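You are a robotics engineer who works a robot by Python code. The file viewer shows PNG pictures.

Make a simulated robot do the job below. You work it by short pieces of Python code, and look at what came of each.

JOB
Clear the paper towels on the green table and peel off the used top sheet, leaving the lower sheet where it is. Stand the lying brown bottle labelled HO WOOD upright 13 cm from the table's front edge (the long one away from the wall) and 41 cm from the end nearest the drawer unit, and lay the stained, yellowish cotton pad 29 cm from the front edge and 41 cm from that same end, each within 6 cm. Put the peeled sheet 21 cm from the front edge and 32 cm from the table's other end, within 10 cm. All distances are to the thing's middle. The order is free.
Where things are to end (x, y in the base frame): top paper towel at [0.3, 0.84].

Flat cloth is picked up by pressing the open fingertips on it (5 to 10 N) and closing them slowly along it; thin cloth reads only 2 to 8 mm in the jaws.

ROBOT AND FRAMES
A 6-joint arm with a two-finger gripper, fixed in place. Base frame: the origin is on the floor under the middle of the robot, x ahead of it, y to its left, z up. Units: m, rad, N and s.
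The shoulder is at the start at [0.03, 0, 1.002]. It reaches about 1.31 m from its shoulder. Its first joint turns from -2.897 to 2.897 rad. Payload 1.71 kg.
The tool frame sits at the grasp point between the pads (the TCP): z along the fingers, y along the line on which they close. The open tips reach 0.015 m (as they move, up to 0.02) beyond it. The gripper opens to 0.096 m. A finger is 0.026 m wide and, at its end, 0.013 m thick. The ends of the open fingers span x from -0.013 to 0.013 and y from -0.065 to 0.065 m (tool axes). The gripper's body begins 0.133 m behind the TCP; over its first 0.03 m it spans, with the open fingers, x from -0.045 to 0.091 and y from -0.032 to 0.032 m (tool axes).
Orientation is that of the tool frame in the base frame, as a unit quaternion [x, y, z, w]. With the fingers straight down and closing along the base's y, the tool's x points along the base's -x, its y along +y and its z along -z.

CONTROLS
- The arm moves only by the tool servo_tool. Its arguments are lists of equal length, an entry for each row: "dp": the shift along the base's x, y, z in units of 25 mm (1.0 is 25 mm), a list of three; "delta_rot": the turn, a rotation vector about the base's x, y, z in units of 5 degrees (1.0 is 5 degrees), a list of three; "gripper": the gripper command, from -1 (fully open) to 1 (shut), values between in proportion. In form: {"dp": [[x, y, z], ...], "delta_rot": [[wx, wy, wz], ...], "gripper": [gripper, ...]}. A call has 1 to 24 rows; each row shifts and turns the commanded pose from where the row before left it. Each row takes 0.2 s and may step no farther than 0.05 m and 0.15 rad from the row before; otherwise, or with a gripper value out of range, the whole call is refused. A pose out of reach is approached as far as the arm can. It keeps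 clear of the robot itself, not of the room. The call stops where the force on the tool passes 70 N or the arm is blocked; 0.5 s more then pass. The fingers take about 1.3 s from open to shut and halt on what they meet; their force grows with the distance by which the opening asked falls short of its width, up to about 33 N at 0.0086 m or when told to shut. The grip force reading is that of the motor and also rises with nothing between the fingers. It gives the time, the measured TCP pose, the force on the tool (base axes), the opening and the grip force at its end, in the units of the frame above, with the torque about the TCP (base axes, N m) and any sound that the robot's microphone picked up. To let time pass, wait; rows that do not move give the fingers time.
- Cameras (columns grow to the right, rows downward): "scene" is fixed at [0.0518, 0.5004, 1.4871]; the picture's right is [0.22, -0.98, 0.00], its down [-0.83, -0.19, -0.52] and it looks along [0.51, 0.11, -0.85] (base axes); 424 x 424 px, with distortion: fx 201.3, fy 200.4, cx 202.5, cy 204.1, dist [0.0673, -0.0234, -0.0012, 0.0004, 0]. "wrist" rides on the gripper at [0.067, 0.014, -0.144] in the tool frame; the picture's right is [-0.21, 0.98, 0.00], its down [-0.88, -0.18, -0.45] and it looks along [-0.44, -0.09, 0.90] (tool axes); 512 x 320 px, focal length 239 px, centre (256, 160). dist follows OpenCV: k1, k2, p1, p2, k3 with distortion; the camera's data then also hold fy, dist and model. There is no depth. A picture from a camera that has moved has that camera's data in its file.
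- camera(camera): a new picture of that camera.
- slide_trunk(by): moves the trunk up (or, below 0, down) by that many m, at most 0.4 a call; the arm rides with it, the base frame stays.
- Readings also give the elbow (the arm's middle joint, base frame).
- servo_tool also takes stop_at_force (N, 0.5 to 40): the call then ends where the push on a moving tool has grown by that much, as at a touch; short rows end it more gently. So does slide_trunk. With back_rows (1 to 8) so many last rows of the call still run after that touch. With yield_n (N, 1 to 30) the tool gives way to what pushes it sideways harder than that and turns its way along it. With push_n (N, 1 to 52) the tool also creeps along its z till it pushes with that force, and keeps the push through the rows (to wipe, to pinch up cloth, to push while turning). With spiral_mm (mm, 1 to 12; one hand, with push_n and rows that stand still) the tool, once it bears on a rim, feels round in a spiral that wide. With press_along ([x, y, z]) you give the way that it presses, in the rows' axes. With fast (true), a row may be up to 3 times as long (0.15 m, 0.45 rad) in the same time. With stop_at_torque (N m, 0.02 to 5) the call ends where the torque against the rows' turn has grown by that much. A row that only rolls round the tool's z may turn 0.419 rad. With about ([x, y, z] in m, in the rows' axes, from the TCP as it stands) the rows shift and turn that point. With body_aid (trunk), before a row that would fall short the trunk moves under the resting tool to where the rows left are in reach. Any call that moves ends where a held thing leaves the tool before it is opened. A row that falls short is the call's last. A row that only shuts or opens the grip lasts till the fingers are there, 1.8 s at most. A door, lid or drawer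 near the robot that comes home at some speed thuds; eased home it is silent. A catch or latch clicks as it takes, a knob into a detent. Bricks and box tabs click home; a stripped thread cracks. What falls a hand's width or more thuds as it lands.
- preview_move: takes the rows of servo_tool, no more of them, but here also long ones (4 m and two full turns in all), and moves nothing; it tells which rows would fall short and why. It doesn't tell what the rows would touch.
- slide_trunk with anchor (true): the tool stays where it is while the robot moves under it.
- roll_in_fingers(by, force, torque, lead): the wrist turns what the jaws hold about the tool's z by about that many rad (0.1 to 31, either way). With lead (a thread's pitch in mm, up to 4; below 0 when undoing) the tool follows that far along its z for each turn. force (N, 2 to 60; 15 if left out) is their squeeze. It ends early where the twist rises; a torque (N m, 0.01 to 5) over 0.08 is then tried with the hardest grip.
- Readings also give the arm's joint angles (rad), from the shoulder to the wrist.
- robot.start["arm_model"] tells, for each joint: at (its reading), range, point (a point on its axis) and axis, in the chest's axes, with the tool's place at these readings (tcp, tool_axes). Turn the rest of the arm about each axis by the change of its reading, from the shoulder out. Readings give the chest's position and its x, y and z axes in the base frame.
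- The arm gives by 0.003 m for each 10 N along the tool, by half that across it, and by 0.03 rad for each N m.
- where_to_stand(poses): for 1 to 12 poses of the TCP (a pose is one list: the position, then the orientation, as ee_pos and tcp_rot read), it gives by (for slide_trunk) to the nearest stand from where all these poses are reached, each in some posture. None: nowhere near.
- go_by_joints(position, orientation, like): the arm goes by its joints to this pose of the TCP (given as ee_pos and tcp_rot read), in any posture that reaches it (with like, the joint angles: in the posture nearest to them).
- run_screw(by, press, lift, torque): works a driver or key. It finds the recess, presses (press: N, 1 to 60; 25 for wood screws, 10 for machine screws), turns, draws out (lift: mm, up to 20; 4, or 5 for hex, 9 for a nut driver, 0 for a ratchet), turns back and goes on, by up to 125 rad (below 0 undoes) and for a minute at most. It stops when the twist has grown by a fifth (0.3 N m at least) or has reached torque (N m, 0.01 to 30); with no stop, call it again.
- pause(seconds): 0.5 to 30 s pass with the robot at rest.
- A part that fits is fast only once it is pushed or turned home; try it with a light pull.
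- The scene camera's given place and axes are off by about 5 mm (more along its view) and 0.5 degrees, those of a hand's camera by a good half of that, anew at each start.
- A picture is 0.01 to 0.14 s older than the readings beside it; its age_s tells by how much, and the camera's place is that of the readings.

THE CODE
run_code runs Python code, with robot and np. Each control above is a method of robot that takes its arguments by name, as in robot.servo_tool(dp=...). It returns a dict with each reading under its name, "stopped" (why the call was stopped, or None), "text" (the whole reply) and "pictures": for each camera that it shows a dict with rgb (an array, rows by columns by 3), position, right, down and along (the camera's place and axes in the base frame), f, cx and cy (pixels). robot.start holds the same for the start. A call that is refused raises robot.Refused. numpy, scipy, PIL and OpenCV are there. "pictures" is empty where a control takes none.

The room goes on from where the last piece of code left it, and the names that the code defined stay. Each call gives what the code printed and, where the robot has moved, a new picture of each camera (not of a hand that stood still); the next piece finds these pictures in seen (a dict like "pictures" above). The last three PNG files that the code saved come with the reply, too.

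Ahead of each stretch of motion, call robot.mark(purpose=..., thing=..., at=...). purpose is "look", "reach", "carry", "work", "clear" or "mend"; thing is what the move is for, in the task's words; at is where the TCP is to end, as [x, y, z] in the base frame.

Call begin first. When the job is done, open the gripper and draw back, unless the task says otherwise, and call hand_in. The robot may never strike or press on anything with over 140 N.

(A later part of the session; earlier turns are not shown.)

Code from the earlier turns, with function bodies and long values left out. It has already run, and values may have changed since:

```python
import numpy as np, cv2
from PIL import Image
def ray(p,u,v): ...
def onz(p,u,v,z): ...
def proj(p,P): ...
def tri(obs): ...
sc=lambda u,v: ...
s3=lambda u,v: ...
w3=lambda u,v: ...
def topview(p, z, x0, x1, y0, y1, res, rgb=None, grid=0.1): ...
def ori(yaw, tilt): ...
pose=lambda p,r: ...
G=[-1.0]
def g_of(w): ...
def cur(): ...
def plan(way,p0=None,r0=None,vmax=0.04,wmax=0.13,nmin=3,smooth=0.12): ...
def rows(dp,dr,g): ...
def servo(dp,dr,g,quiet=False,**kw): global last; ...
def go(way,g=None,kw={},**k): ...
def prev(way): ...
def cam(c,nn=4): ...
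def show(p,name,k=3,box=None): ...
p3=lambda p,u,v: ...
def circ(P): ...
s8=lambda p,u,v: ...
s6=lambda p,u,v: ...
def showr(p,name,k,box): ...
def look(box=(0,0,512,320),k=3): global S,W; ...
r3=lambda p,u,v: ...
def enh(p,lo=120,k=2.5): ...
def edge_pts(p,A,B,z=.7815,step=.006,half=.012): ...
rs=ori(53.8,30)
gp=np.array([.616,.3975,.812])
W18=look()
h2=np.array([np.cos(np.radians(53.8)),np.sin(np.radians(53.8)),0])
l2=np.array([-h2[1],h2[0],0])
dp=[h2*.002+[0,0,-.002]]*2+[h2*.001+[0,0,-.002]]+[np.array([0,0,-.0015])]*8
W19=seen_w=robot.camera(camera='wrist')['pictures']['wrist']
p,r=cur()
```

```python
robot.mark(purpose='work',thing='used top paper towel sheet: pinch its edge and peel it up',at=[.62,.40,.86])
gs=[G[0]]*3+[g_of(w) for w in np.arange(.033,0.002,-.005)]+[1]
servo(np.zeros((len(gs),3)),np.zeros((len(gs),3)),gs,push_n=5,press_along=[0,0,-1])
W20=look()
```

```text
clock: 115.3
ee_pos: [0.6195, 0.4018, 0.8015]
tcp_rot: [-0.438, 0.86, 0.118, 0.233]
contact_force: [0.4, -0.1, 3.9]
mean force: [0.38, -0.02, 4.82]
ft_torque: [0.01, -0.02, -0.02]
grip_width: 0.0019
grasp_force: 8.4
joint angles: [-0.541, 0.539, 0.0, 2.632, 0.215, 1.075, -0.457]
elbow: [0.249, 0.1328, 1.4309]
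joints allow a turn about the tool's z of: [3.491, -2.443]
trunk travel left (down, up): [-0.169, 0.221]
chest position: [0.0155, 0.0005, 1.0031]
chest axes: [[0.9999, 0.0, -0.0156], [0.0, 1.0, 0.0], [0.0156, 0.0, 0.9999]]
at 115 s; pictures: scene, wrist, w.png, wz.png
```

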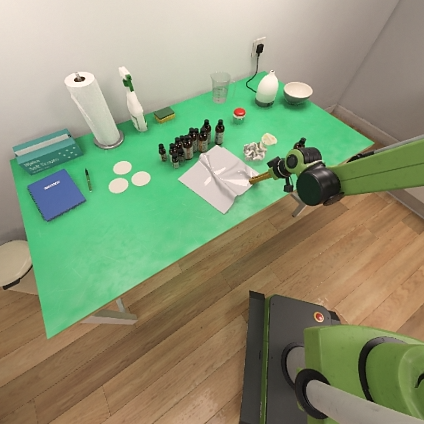

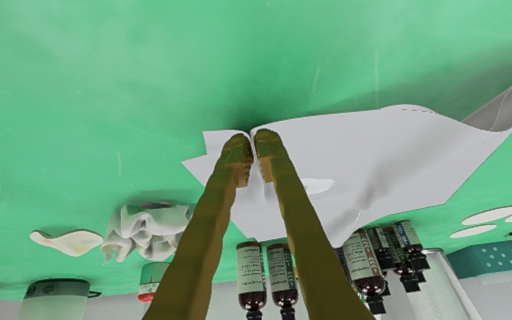

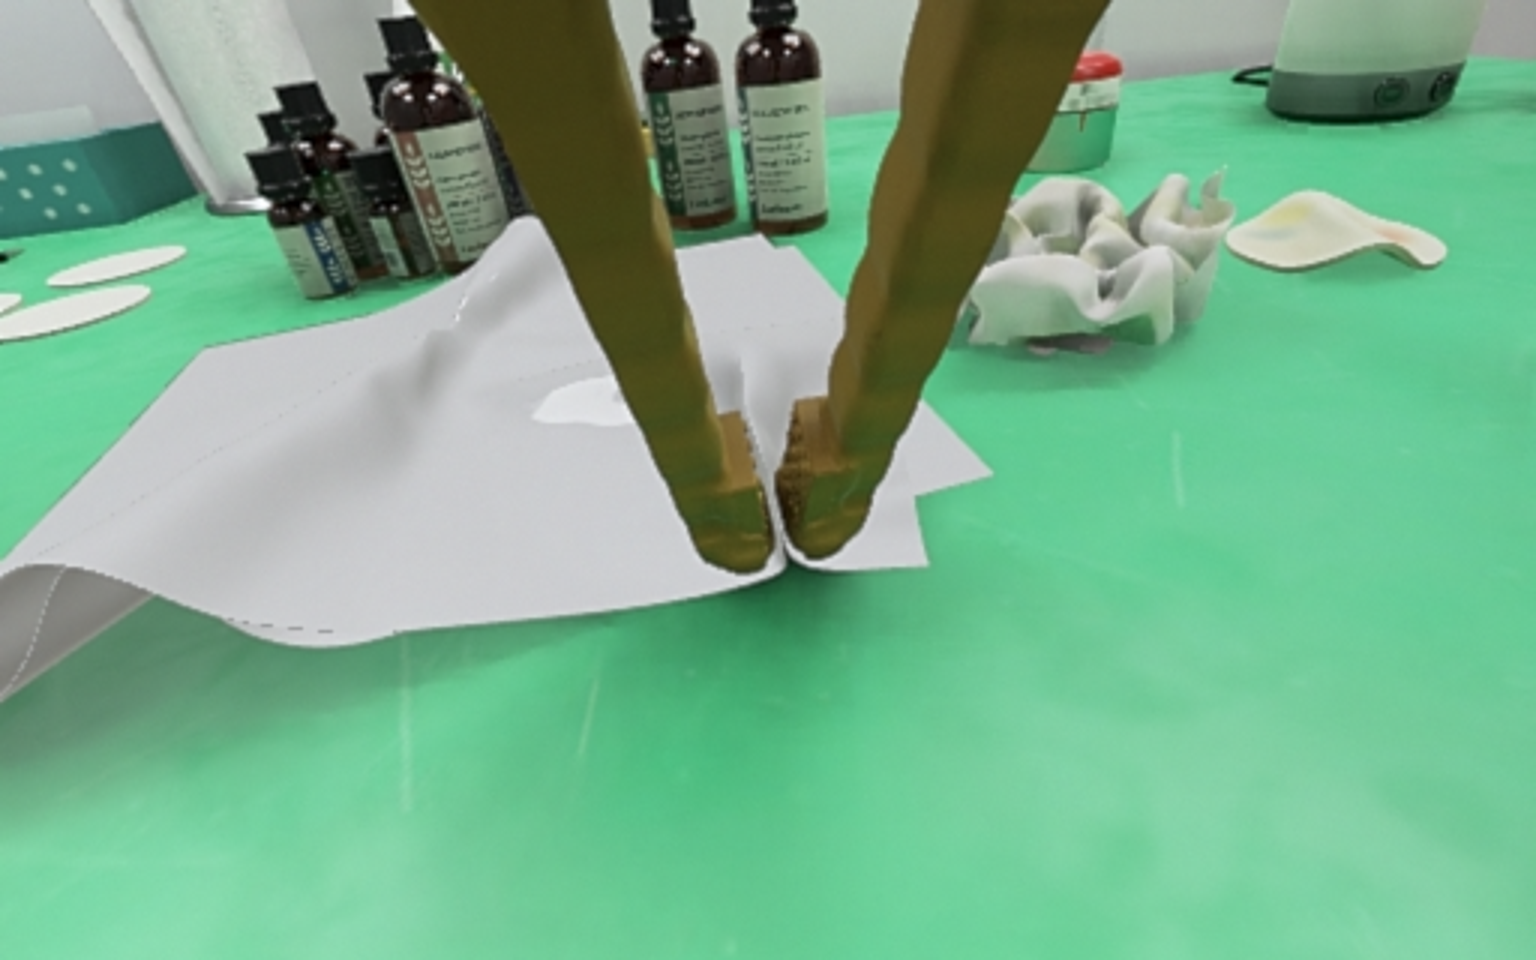

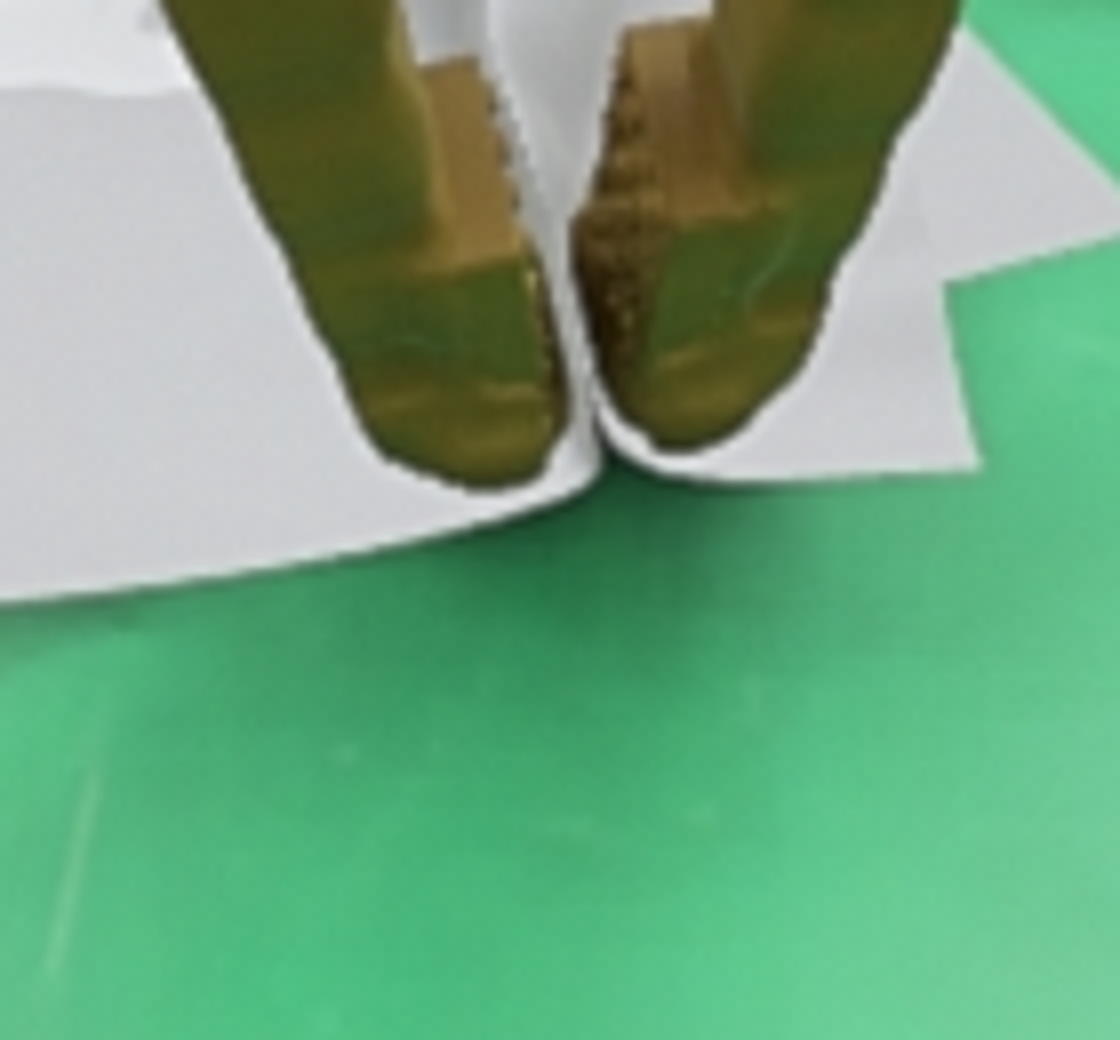

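```python
prev([([.615,.44,.96],ori(54,8)),([.58,.55,1.2],ori(54,-15)),([.30,.80,1.2],ori(54,-15)),([.29,.72,.96],ori(50,8)),([.293,.676,.805],ori(50,30))])
p,r=cur()
robot.mark(purpose='work',thing='used top paper towel sheet: peel it off the lower sheet',at=[.58,.55,1.2])
go([(p+[0,.002,.04],ori(54,26)),([.613,.445,.97],ori(54,5))],g=1,vmax=.016)
W21=robot.camera(camera='wrist')['pictures']['wrist'];showr(W21,'w.png',3,(0,0,512,320))
S21=robot.camera(camera='scene')['pictures']['scene'];show(S21,'s.png',7,(140,100,320,235))
```

```text
every row is in reach
clock: 118.5
ee_pos: [0.6121, 0.4444, 0.9683]
tcp_rot: [-0.453, 0.89, 0.019, 0.038]
contact_force: [-0.4, 0.1, 0.0]
ft_torque: [0.0, 0.03, 0.0]
grip_width: 0.0019
grasp_force: 8.3
joint angles: [-0.66, 0.408, 0.0, 2.096, 0.012, 1.478, -0.281]
elbow: [0.1862, 0.1221, 1.4587]
joints allow a turn about the tool's z of: [3.316, -2.618]
trunk travel left (down, up): [-0.169, 0.221]
chest position: [0.0157, 0.0006, 1.0031]
chest axes: [[0.9999, 0.0, -0.0158], [0.0, 1.0, -0.0001], [0.0158, 0.0001, 0.9999]]
at 119 s; pictures: scene, wrist, w.png, s.png
```

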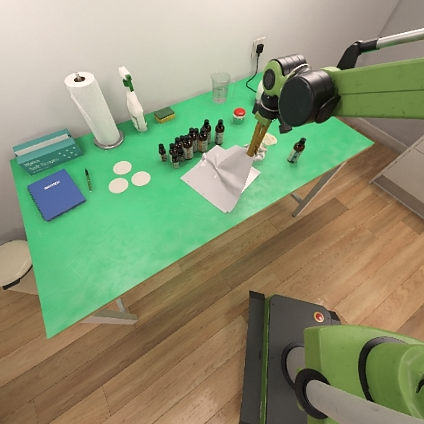

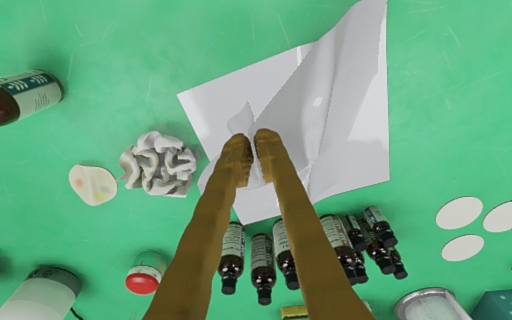

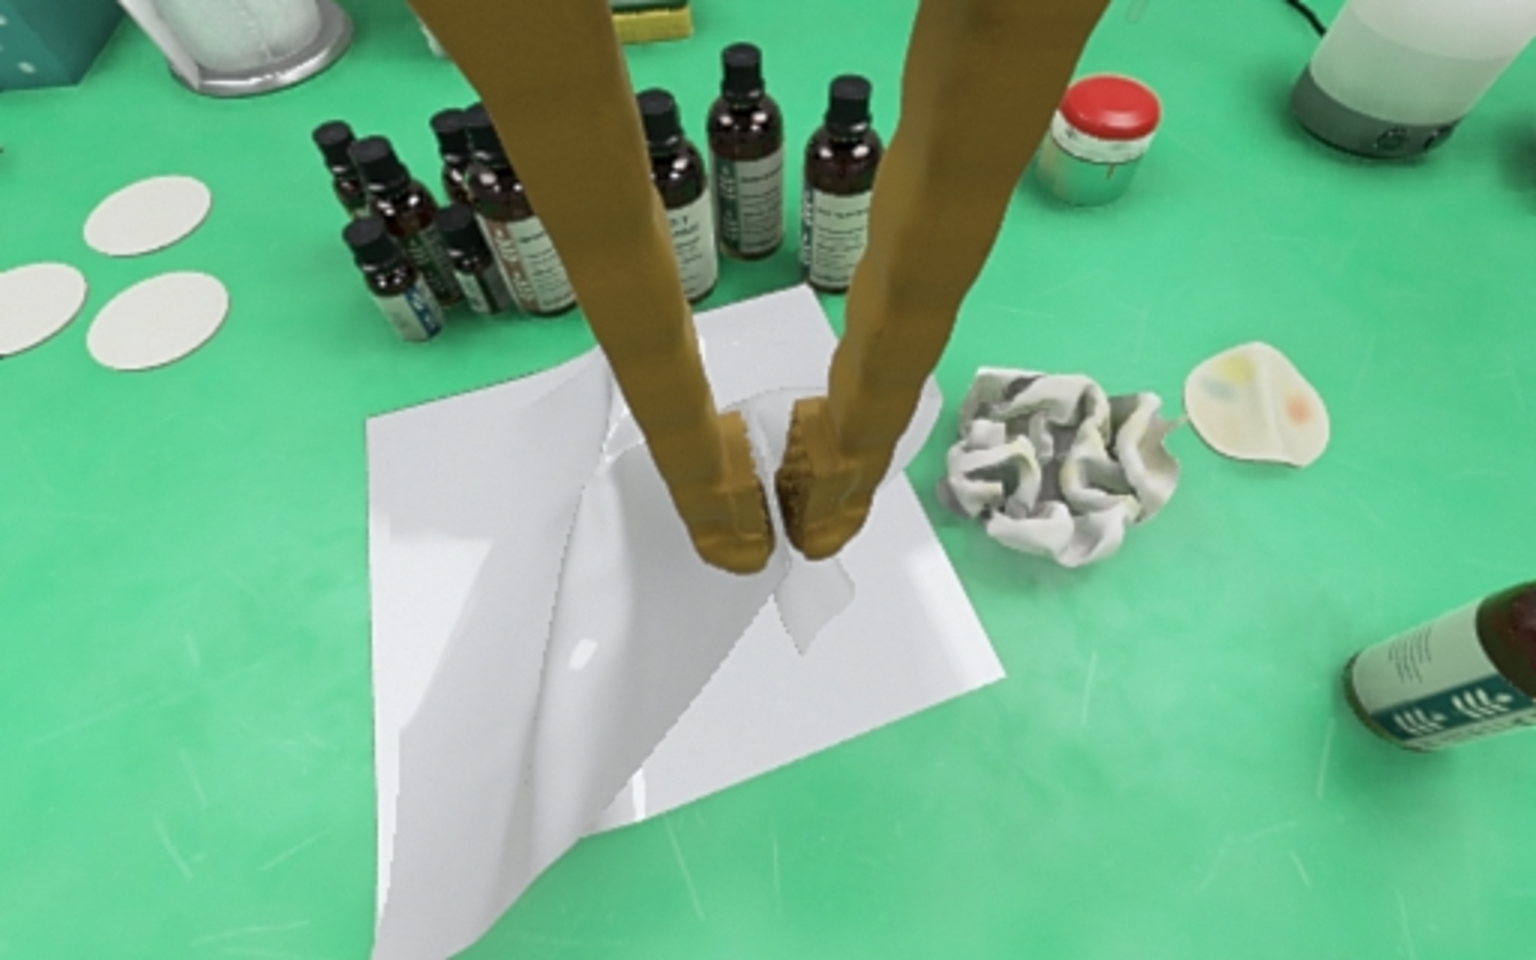

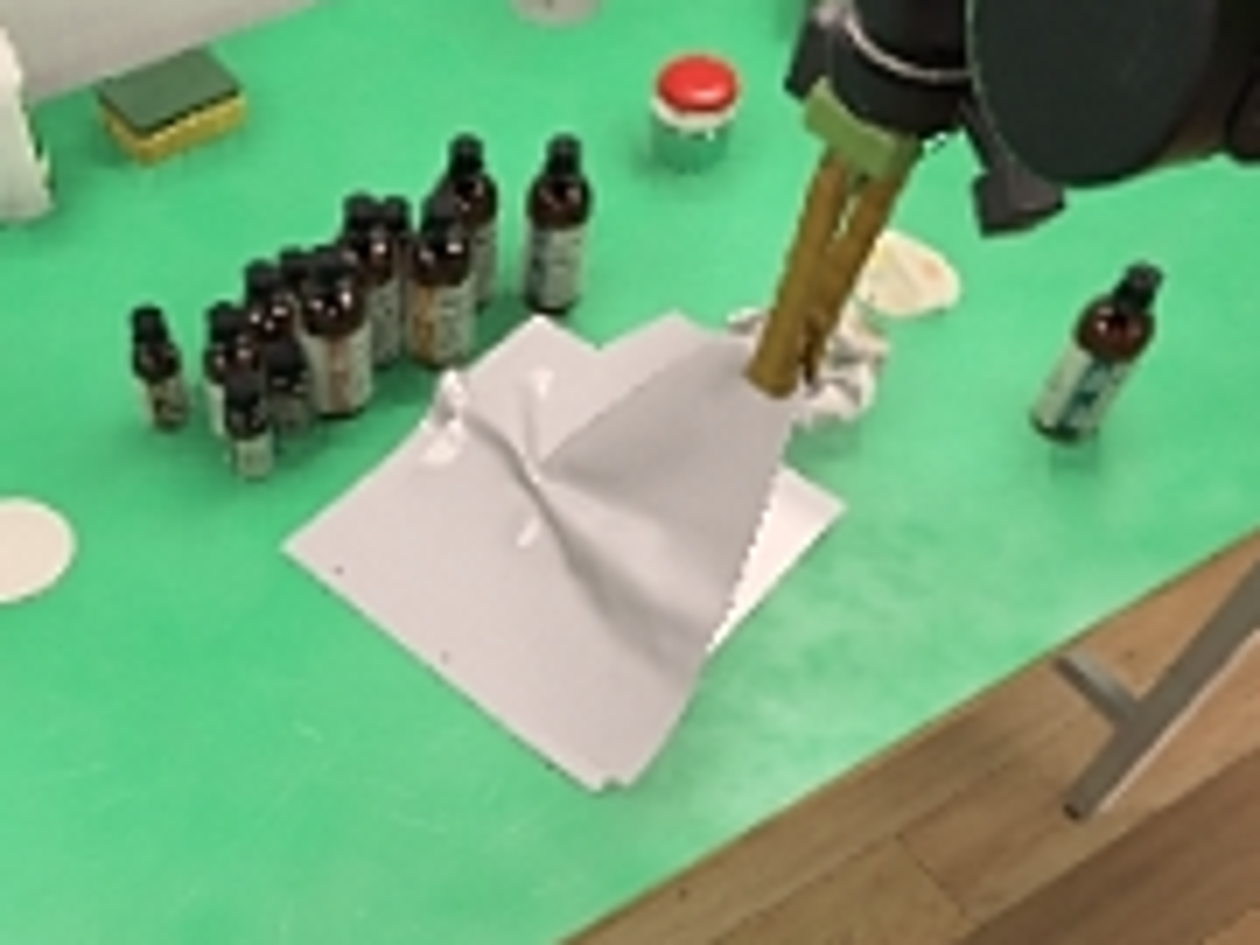

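```python
go([([.575,.52,1.05],ori(54,-3)),([.55,.59,1.14],ori(54,-10)),([.525,.63,1.21],ori(54,-14))],g=1,vmax=.02)
W22=robot.camera(camera='wrist')['pictures']['wrist'];showr(W22,'w.png',3,(0,0,512,320))
S22=robot.camera(camera='scene')['pictures']['scene'];show(S22,'s.png',5,(80,30,320,250))
```

```text
clock: 126.1
ee_pos: [0.5253, 0.6286, 1.2109]
tcp_rot: [-0.45, 0.885, -0.054, -0.109]
contact_force: [0.1, 0.4, 0.5]
ft_torque: [0.0, 0.01, 0.0]
grip_width: 0.0019
grasp_force: 8.5
joint angles: [-0.929, 0.621, 0.0, 1.449, -0.014, 1.805, -0.014]
elbow: [0.2061, 0.2282, 1.4092]
joints allow a turn about the tool's z of: [2.967, -2.967]
trunk travel left (down, up): [-0.169, 0.221]
chest position: [0.0157, 0.0007, 1.0031]
chest axes: [[0.9999, 0.0, -0.0158], [0.0, 1.0, -0.0002], [0.0158, 0.0002, 0.9999]]
at 127 s; pictures: scene, wrist, w.png, s.png
```

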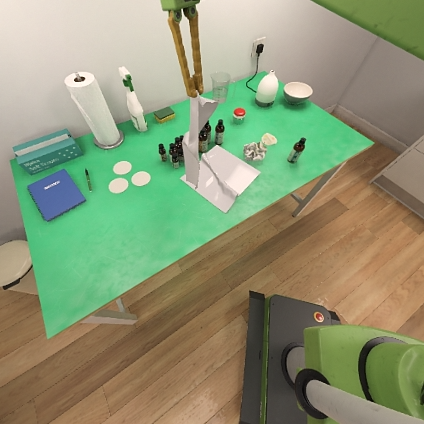

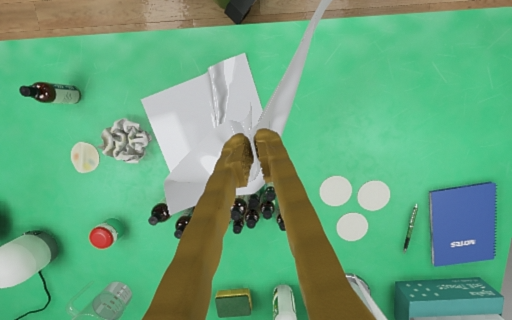

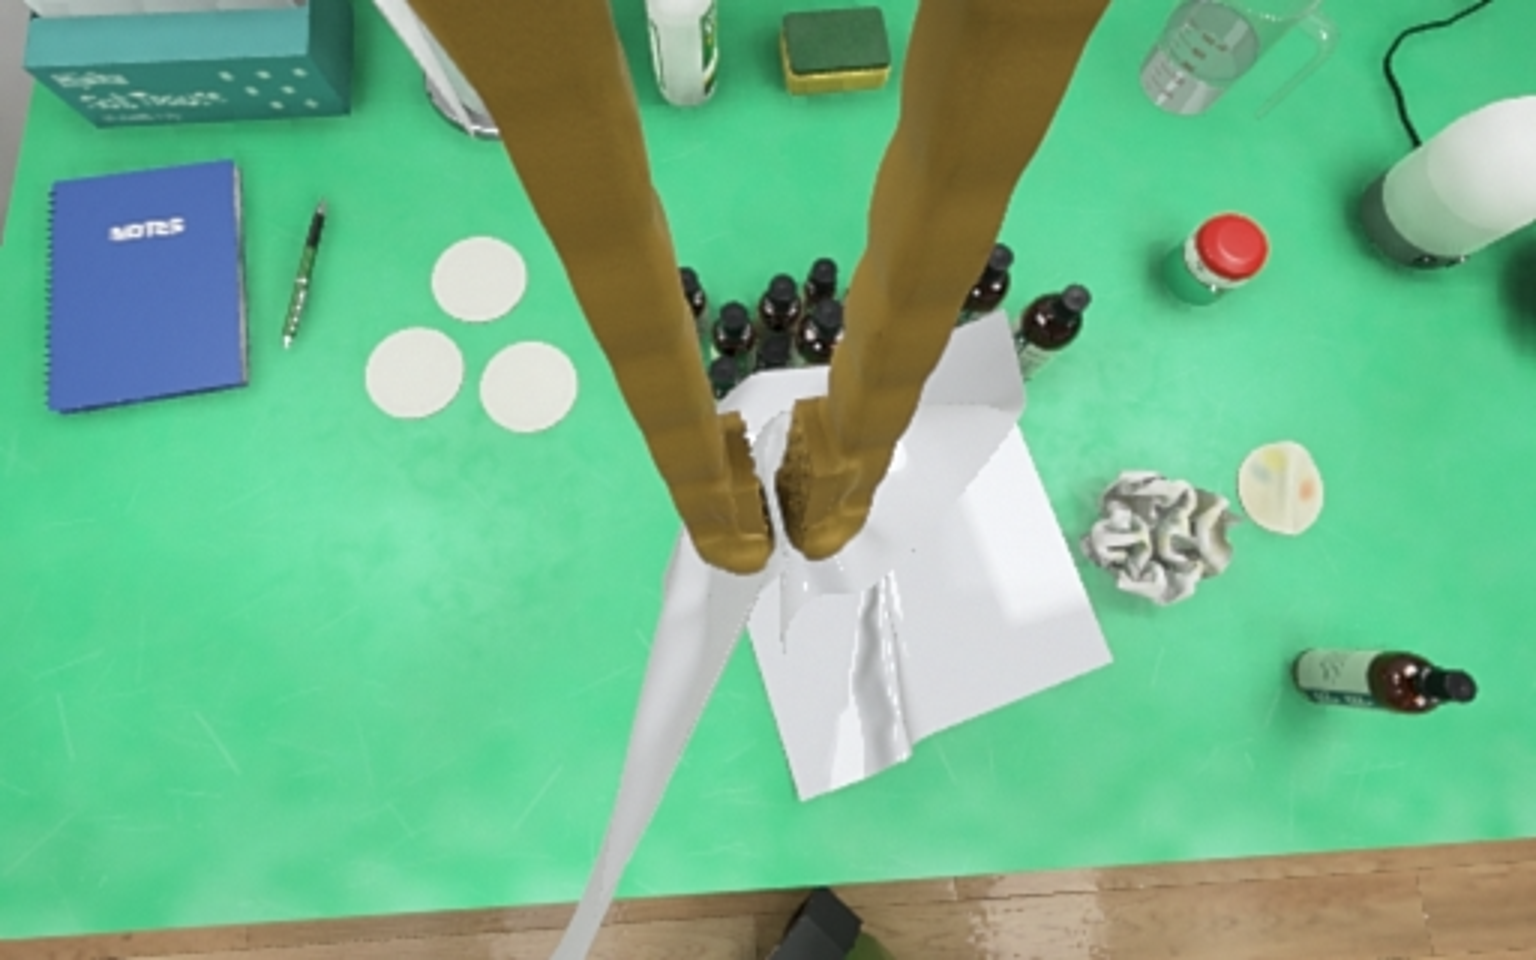

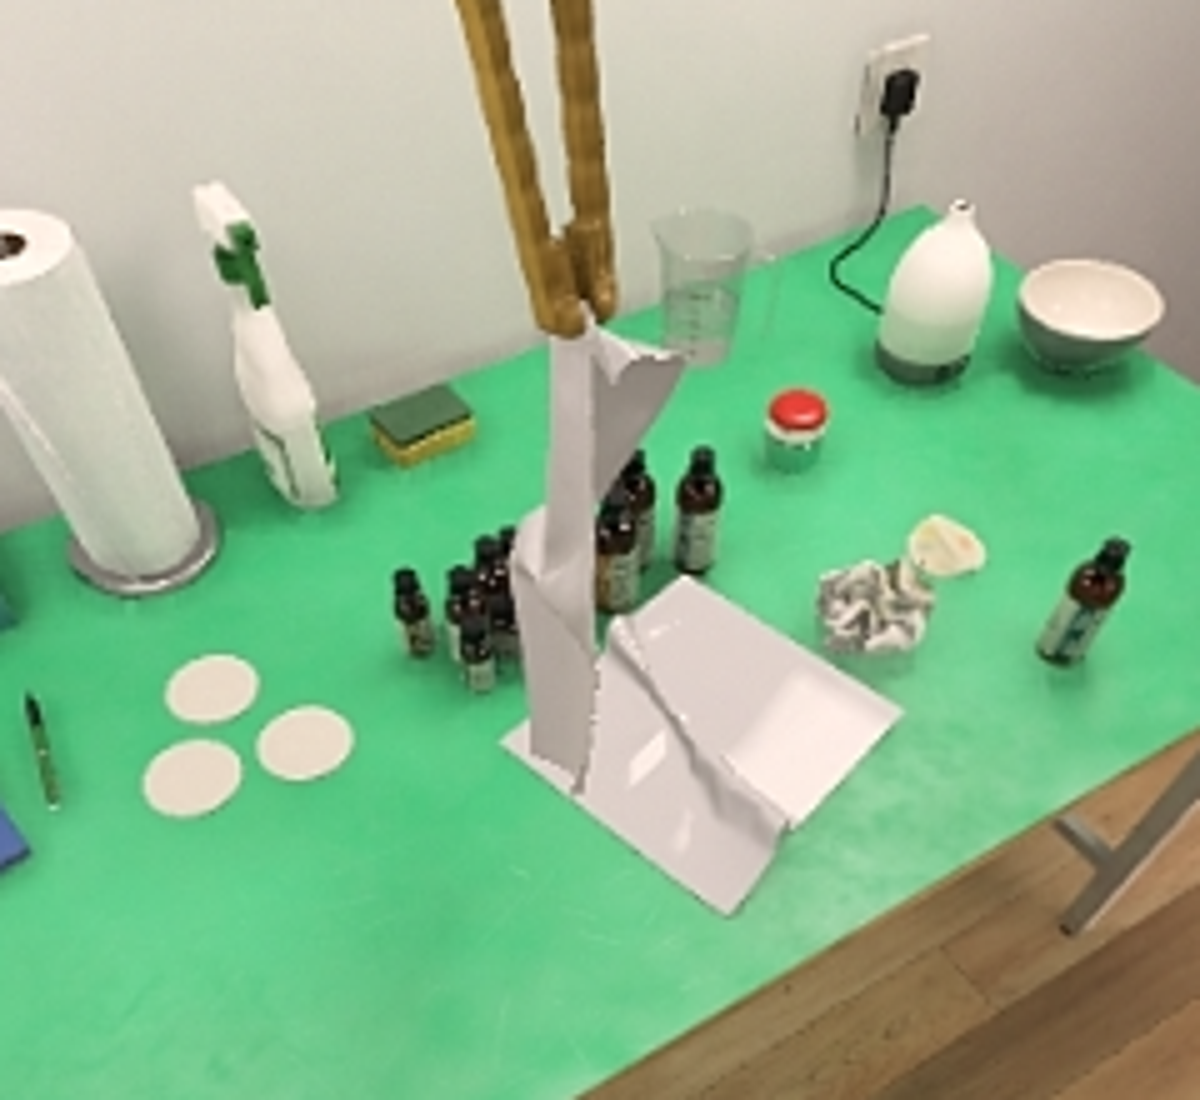

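```python
p,r=cur()
s5=lambda P,u,v:(P,u/5+80-.5,v/5+30-.5)
for uv in [(532,755),(580,795)]:
    for z in (.84,.86,.9,1.0,1.05):
        X=onz(*s5(S22,*uv),z);print(uv,X,np.linalg.norm(X-p))
low=[onz(*s5(S22,*uv),.781) for uv in [(731,915),(905,713),(685,574),(498,742)]];print('lower',np.array(low),np.mean(low,0))
org=[onz(*sc(*uv),.781) for uv in [(630,843),(1003,497),(625,262),(263,558)]];print('orig union',np.array(org),np.mean(org,0))
way=[([.45,.80,1.21],ori(51,0)),([.35,.97,1.18],ori(46,15)),([.315,.985,1.13],ori(45,18)),([.30,.90,1.06],ori(45,18)),([.29,.77,.965],ori(45,20)),([.286,.70,.87],ori(45,26)),([.285,.68,.81],ori(45,30))]
prev(way)
```

```text
(532, 755) [0.5304 0.6776 0.84  ] 0.37415303295788643
(532, 755) [0.5156 0.6721 0.86  ] 0.35371694583785673
(532, 755) [0.486  0.6611 0.9   ] 0.31505378319052646
(532, 755) [0.4121 0.6338 1.    ] 0.23942665725184484
(532, 755) [0.3751 0.6201 1.05  ] 0.22028018334728333
(580, 795) [0.5003 0.6302 0.84  ] 0.3717473110815501
(580, 795) [0.4864 0.6262 0.86  ] 0.353057187284242
(580, 795) [0.4587 0.6182 0.9   ] 0.3181278187429991
(580, 795) [0.3894 0.5981 1.    ] 0.2527503507535136
(580, 795) [0.3547 0.5881 1.05  ] 0.2379611892548468
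lower [[0.4527 0.496  0.781 ]
 [0.6938 0.3775 0.781 ]
 [0.8272 0.6045 0.781 ]
 [0.5814 0.727  0.781 ]] [0.6388 0.5512 0.781 ]
orig union [[0.4355 0.5231 0.781 ]
 [0.7008 0.3587 0.781 ]
 [0.8427 0.6017 0.781 ]
 [0.5675 0.7539 0.781 ]] [0.6366 0.5593 0.781 ]
every row is in reach
at 130 s; pictures: scene, wrist
```

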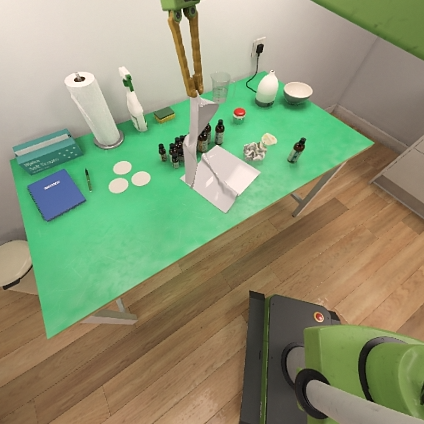

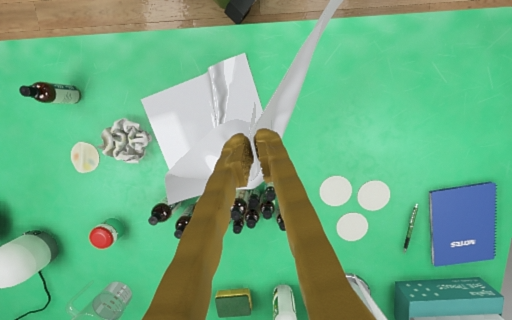

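```python
robot.mark(purpose='carry',thing='peeled top paper towel sheet',at=[.285,.68,.806])
way=[([.45,.78,1.21],ori(51,-2)),([.345,.945,1.19],ori(46,12)),([.31,.965,1.145],ori(45,15)),([.30,.89,1.07],ori(45,16)),([.29,.775,.965],ori(45,18))]
go(way,g=1,vmax=.03)
W23=robot.camera(camera='wrist')['pictures']['wrist'];showr(W23,'w.png',3,(0,0,512,320))
```

```text
clock: 136.3
ee_pos: [0.2899, 0.7752, 0.9659]
tcp_rot: [-0.38, 0.912, 0.059, 0.141]
contact_force: [0.6, -0.1, -0.5]
ft_torque: [0.02, -0.03, 0.02]
grip_width: 0.0019
grasp_force: 8.2
joint angles: [-1.316, 0.513, 0.0, 2.089, -0.173, 1.299, 0.548]
elbow: [0.0924, 0.2376, 1.4381]
joints allow a turn about the tool's z of: [2.443, -3.491]
trunk travel left (down, up): [-0.169, 0.221]
chest position: [0.0154, 0.0006, 1.003]
chest axes: [[0.9999, 0.0, -0.0155], [0.0, 1.0, -0.0001], [0.0155, 0.0001, 0.9999]]
at 136 s; pictures: scene, wrist, w.png
```

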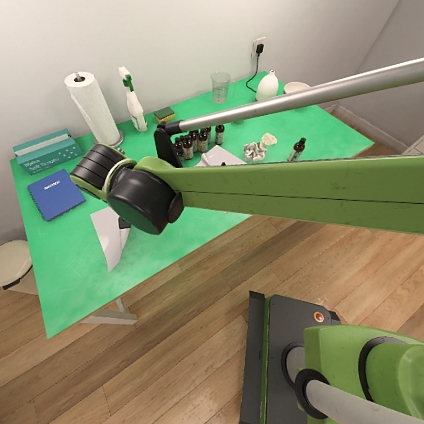

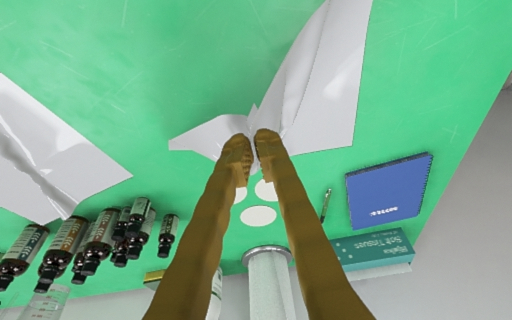

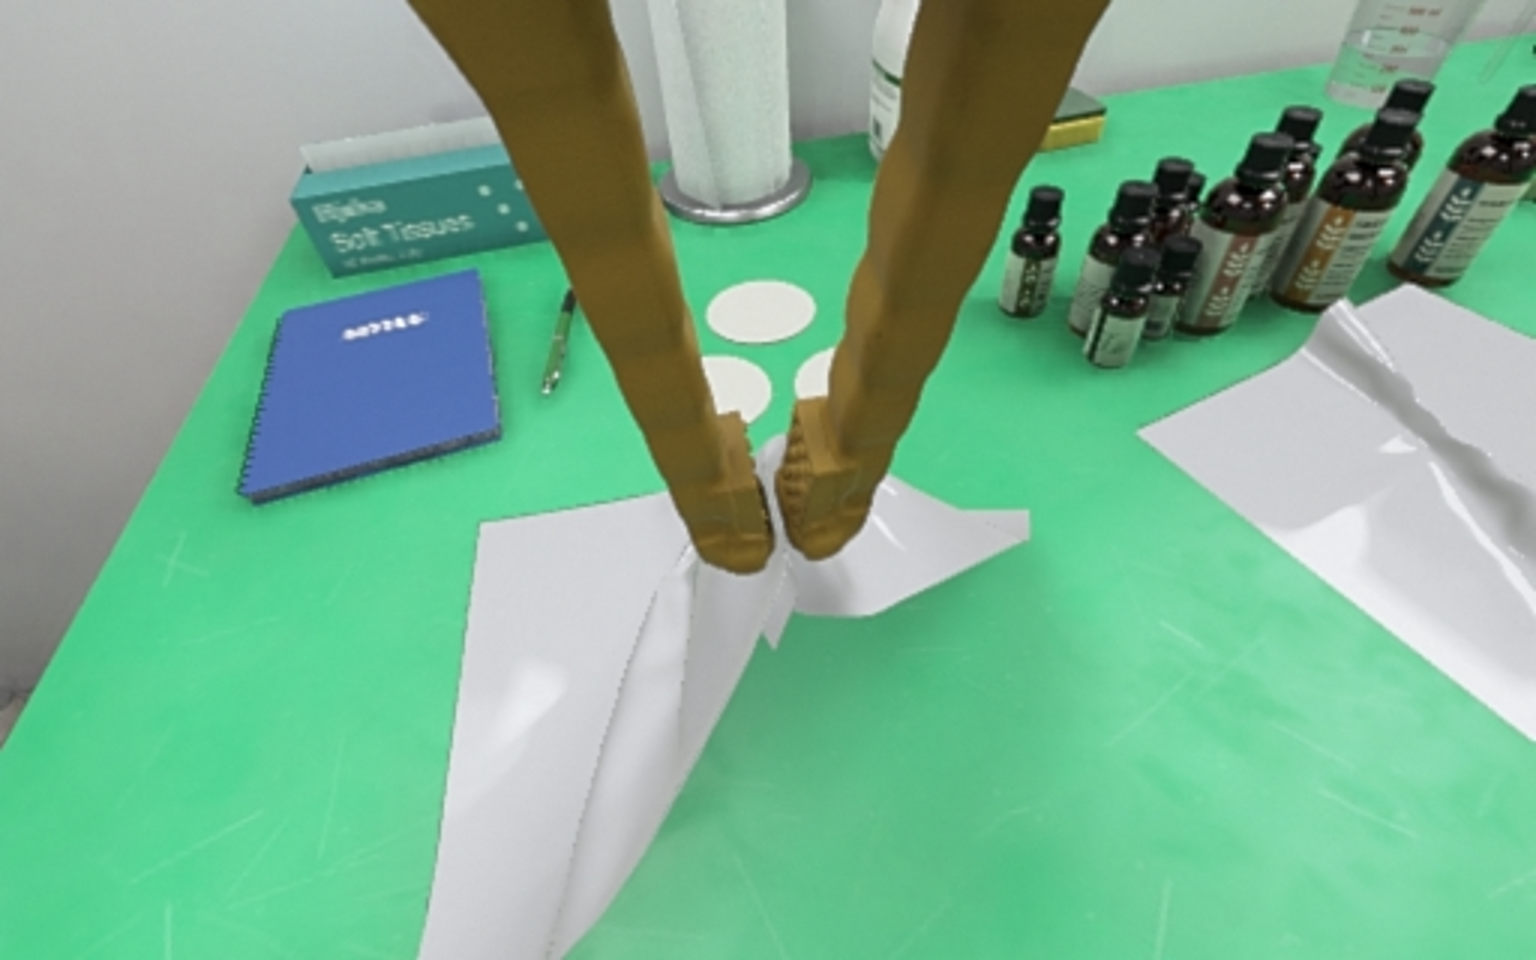

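```python
S23=seen['scene'];show(S23,'s.png',7,(50,170,190,290))
BLt=onz(*r3(W23,479,522),.781);L2=onz(*r3(W23,418,958),.781);print(BLt,L2,np.degrees(np.arctan2(*(BLt-L2)[[1,0]])))
print(onz(S23,89.5,213.5,.781),onz(S23,109,271,.781),onz(*r3(W23,1030,510),.781))
```

```text
[0.3217 1.0096 0.781 ] [0.1679 0.8617 0.781 ] 43.906879050215466
[0.3303 1.018  0.781 ] [0.1431 0.8435 0.781 ] [0.4872 0.7503 0.781 ]
at 136 s; pictures: s.png
```

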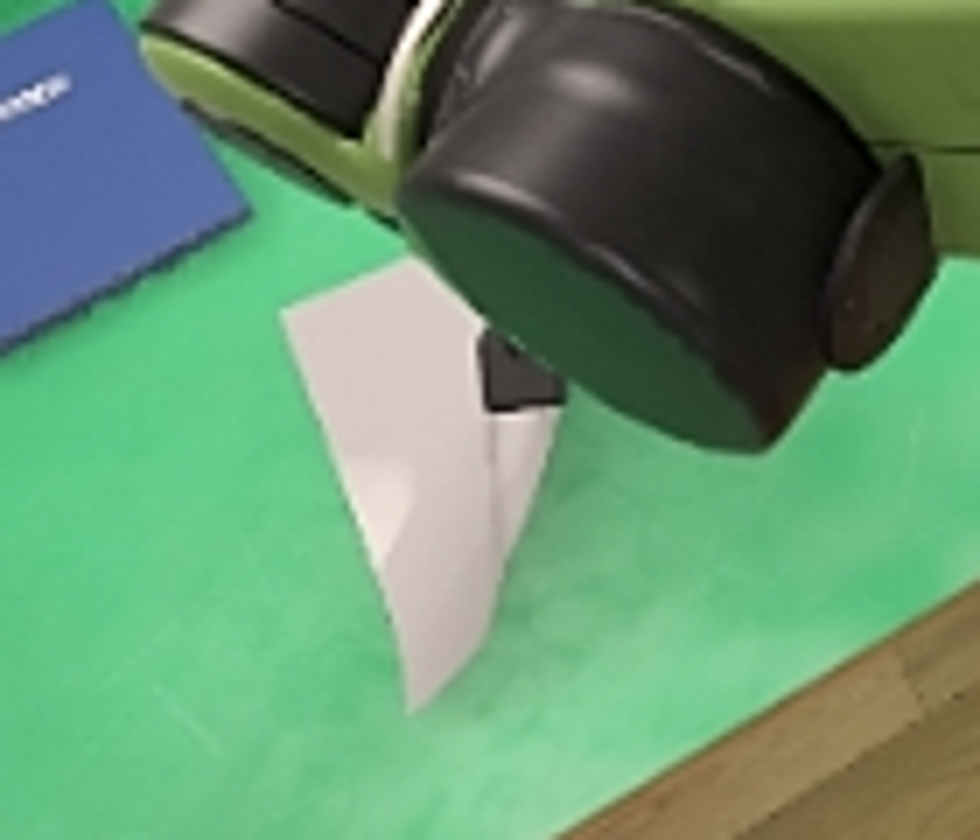

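```python
go([([.285,.71,.885],ori(45,24)),([.282,.686,.832],ori(45,29)),([.282,.683,.807],ori(45,30))],g=1,vmax=.022)
robot.mark(purpose='clear',thing='peeled top paper towel sheet',at=[.29,.66,.89])
servo(np.array([[0,0,-.0005]]*3+[[0,0,.001]]),np.zeros((4,3)),[g_of(w) for w in (.014,.026,.038,.04)])
W24=robot.camera(camera='wrist')['pictures']['wrist'];showr(W24,'w.png',3,(0,0,512,320))
S24=robot.camera(camera='scene')['pictures']['scene']
Image.fromarray(topview(S24,0.781,0.05,0.95,0.3,1.15,0.0009,None,0.1)).save('top2.png')
Image.fromarray(topview(W22,0.781,0.4,0.9,0.3,0.8,0.0005,None,0.05)).save('top3.png')
```

```text
clock: 143.0
ee_pos: [0.2829, 0.684, 0.8051]
tcp_rot: [-0.369, 0.891, 0.099, 0.243]
contact_force: [-0.1, 0.2, -0.7]
ft_torque: [-0.01, 0.01, -0.03]
grip_width: 0.0019
grasp_force: 8.6
joint angles: [-1.33, 0.579, 0.0, 2.599, -0.314, 1.121, 0.614]
elbow: [0.0954, 0.2661, 1.4194]
joints allow a turn about the tool's z of: [2.269, -3.491]
trunk travel left (down, up): [-0.169, 0.221]
chest position: [0.0155, 0.0007, 1.003]
chest axes: [[0.9999, 0.0, -0.0155], [0.0, 1.0, -0.0001], [0.0155, 0.0001, 0.9999]]
clock: 145.2
ee_pos: [0.2828, 0.6854, 0.8059]
tcp_rot: [-0.369, 0.892, 0.1, 0.242]
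contact_force: [-0.5, -0.3, -0.3]
ft_torque: [-0.01, 0.01, 0.03]
grip_width: 0.0407
grasp_force: 0.1
joint angles: [-1.328, 0.581, 0.0, 2.597, -0.309, 1.119, 0.613]
elbow: [0.0969, 0.2673, 1.4195]
joints allow a turn about the tool's z of: [2.269, -3.491]
trunk travel left (down, up): [-0.169, 0.221]
chest position: [0.0155, 0.0006, 1.0031]
chest axes: [[0.9999, 0.0, -0.0155], [0.0, 1.0, -0.0001], [0.0155, 0.0001, 0.9999]]
at 145 s; pictures: scene, wrist, w.png, top2.png, top3.png
```

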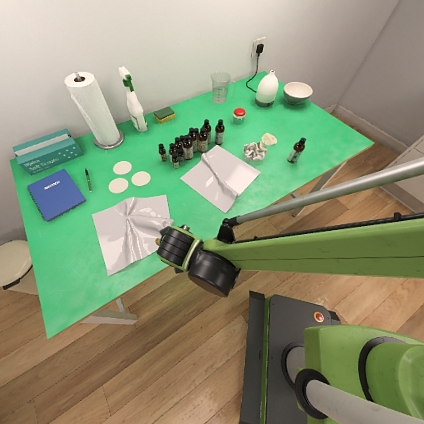

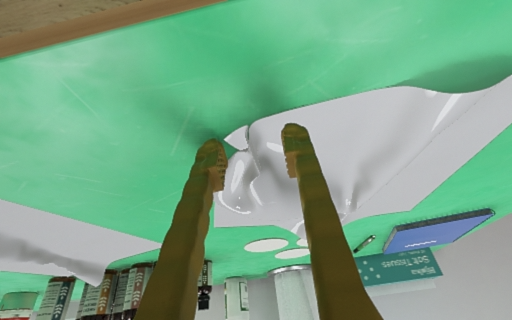

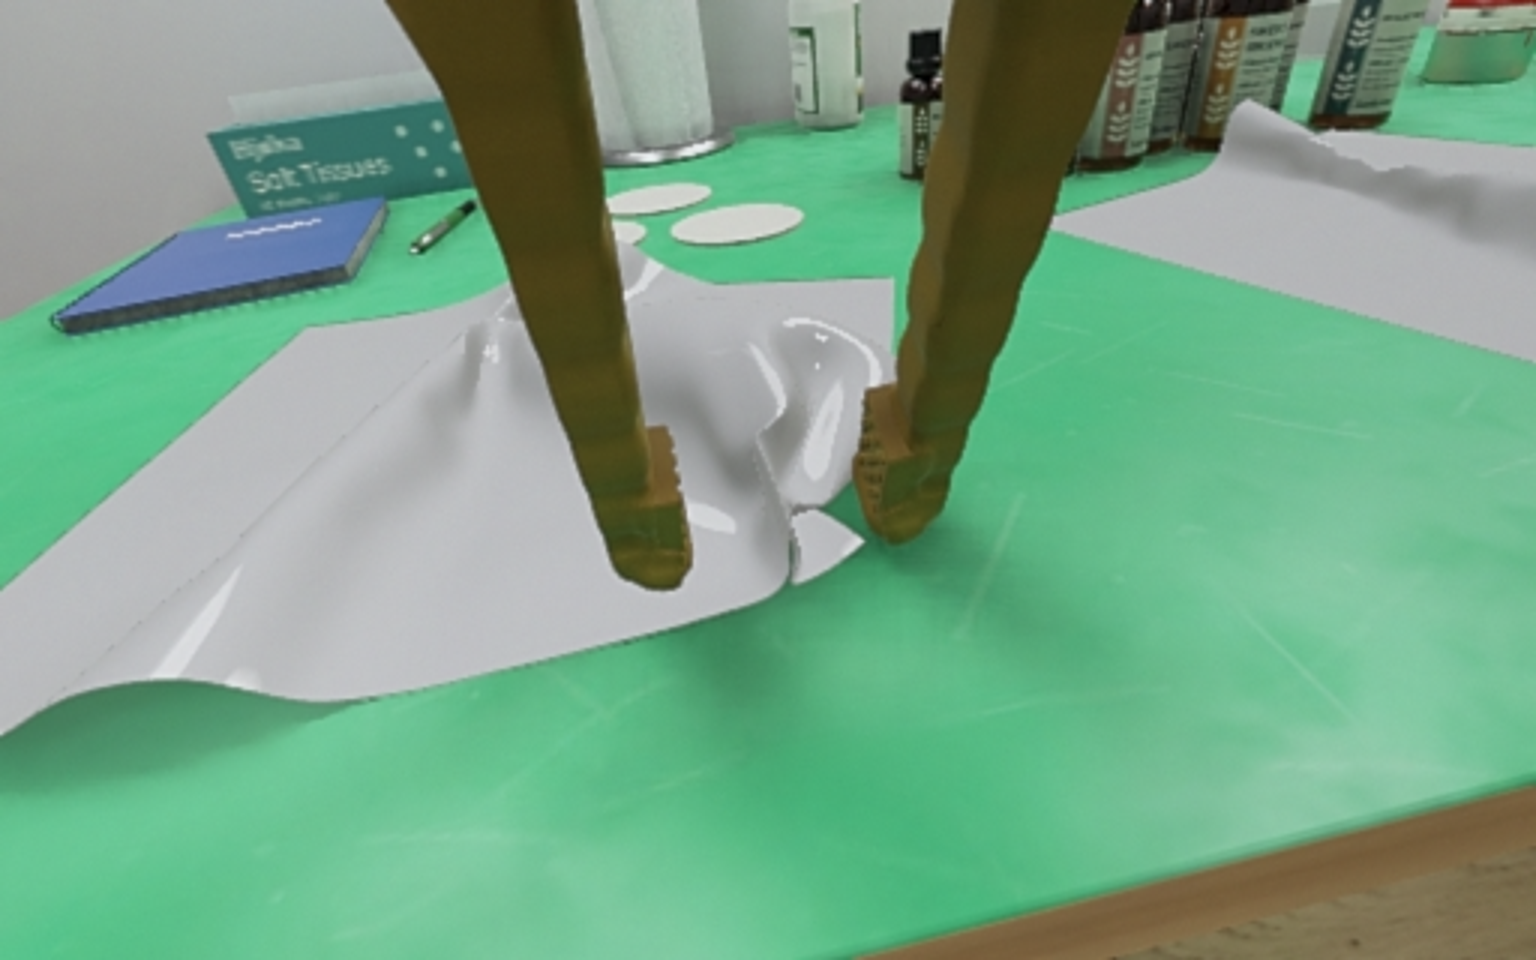

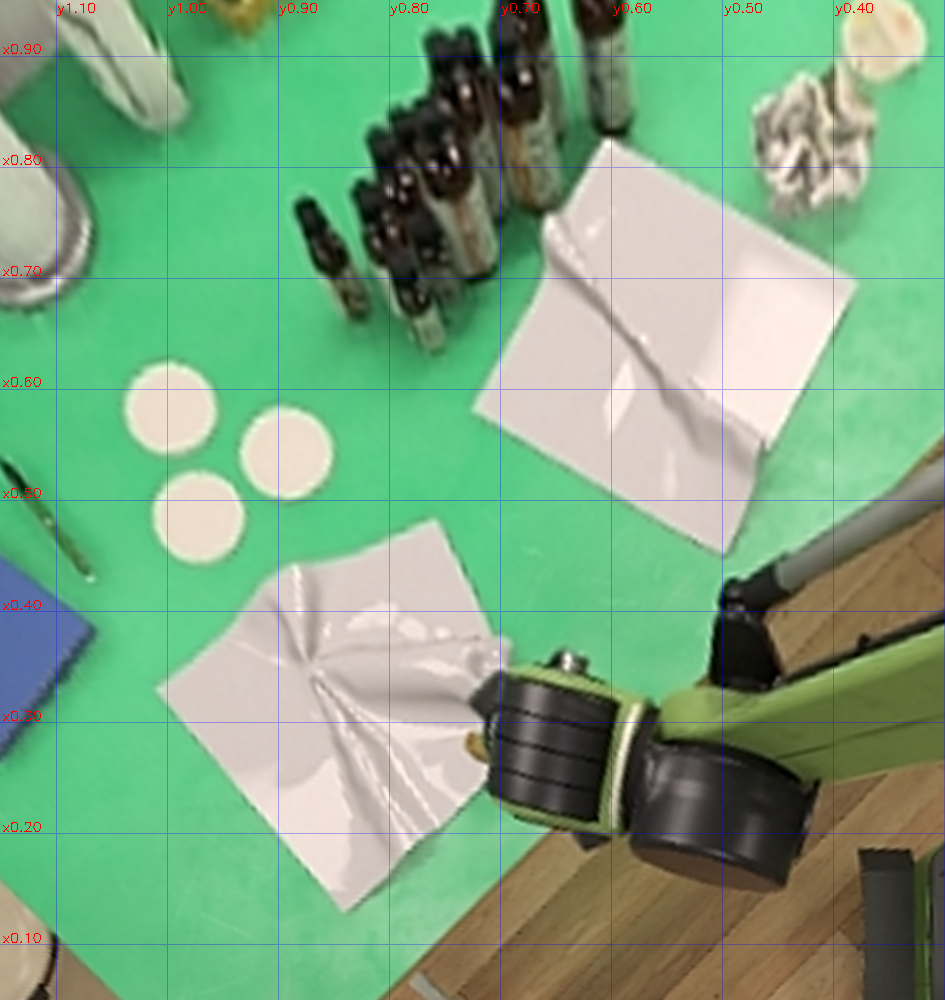

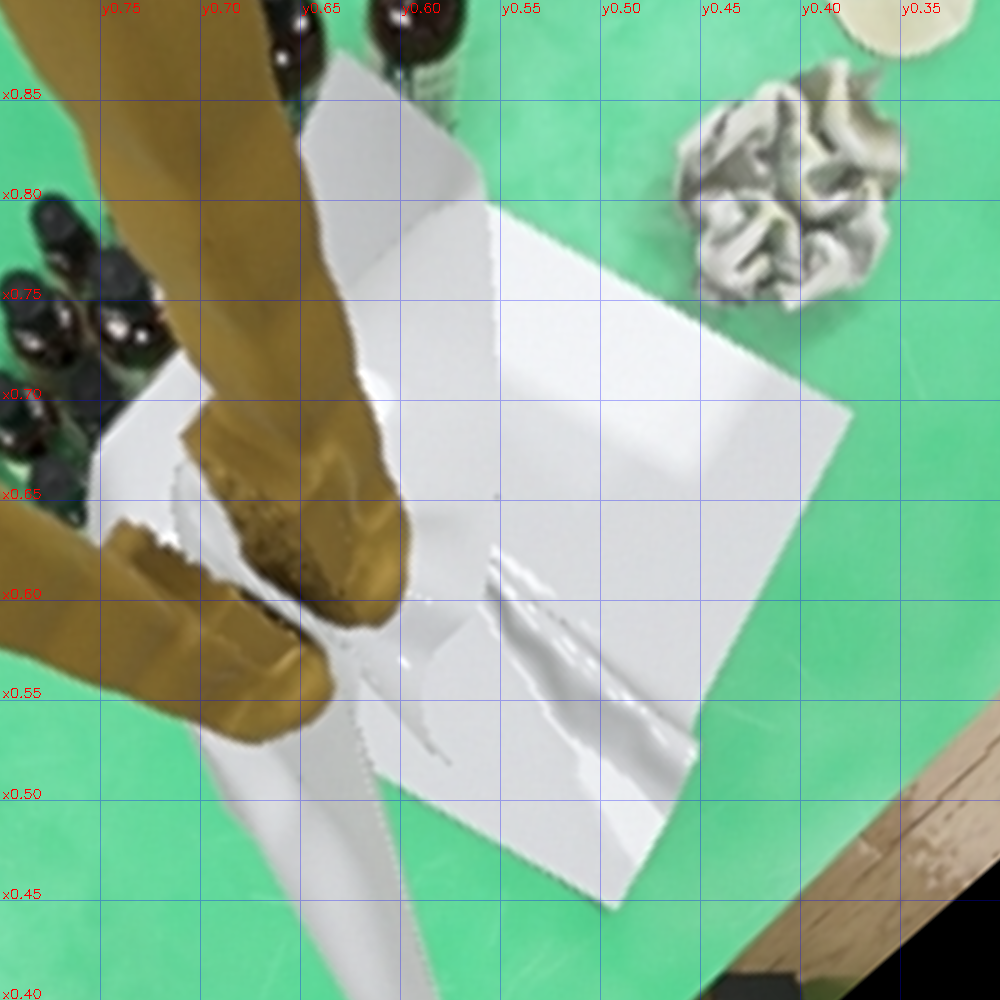

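```python
p,r=cur()
sp=np.array([.603,.556,.815])
robot.mark(purpose='mend',thing='lower paper towel sheet: smooth out the ridge from the pinch',at=[.603,.556,.80])
go([(p+[-.002,-.006,.06],r),([.42,.62,.90],ori(41,15)),(sp+[-.012,.002,.06],ori(37,0)),(sp,ori(37,0))],g=g_of(.048),vmax=.032)
W25=robot.camera(camera='wrist')['pictures']['wrist'];showr(W25,'w.png',3,(0,0,512,320))
```

```text
clock: 149.3
ee_pos: [0.6026, 0.5549, 0.8122]
tcp_rot: [-0.315, 0.949, -0.001, 0.001]
contact_force: [-0.2, -0.5, 0.2]
ft_torque: [0.0, 0.02, 0.0]
grip_width: 0.0479
grasp_force: 0.0
joint angles: [-0.785, 0.733, 0.0, 2.274, -0.016, 1.56, 0.145]
elbow: [0.2658, 0.2351, 1.372]
joints allow a turn about the tool's z of: [2.793, -3.142]
trunk travel left (down, up): [-0.169, 0.221]
chest position: [0.0156, 0.0006, 1.0031]
chest axes: [[0.9999, 0.0, -0.0156], [0.0, 1.0, 0.0], [0.0156, 0.0, 0.9999]]
at 149 s; pictures: scene, wrist, w.png
```

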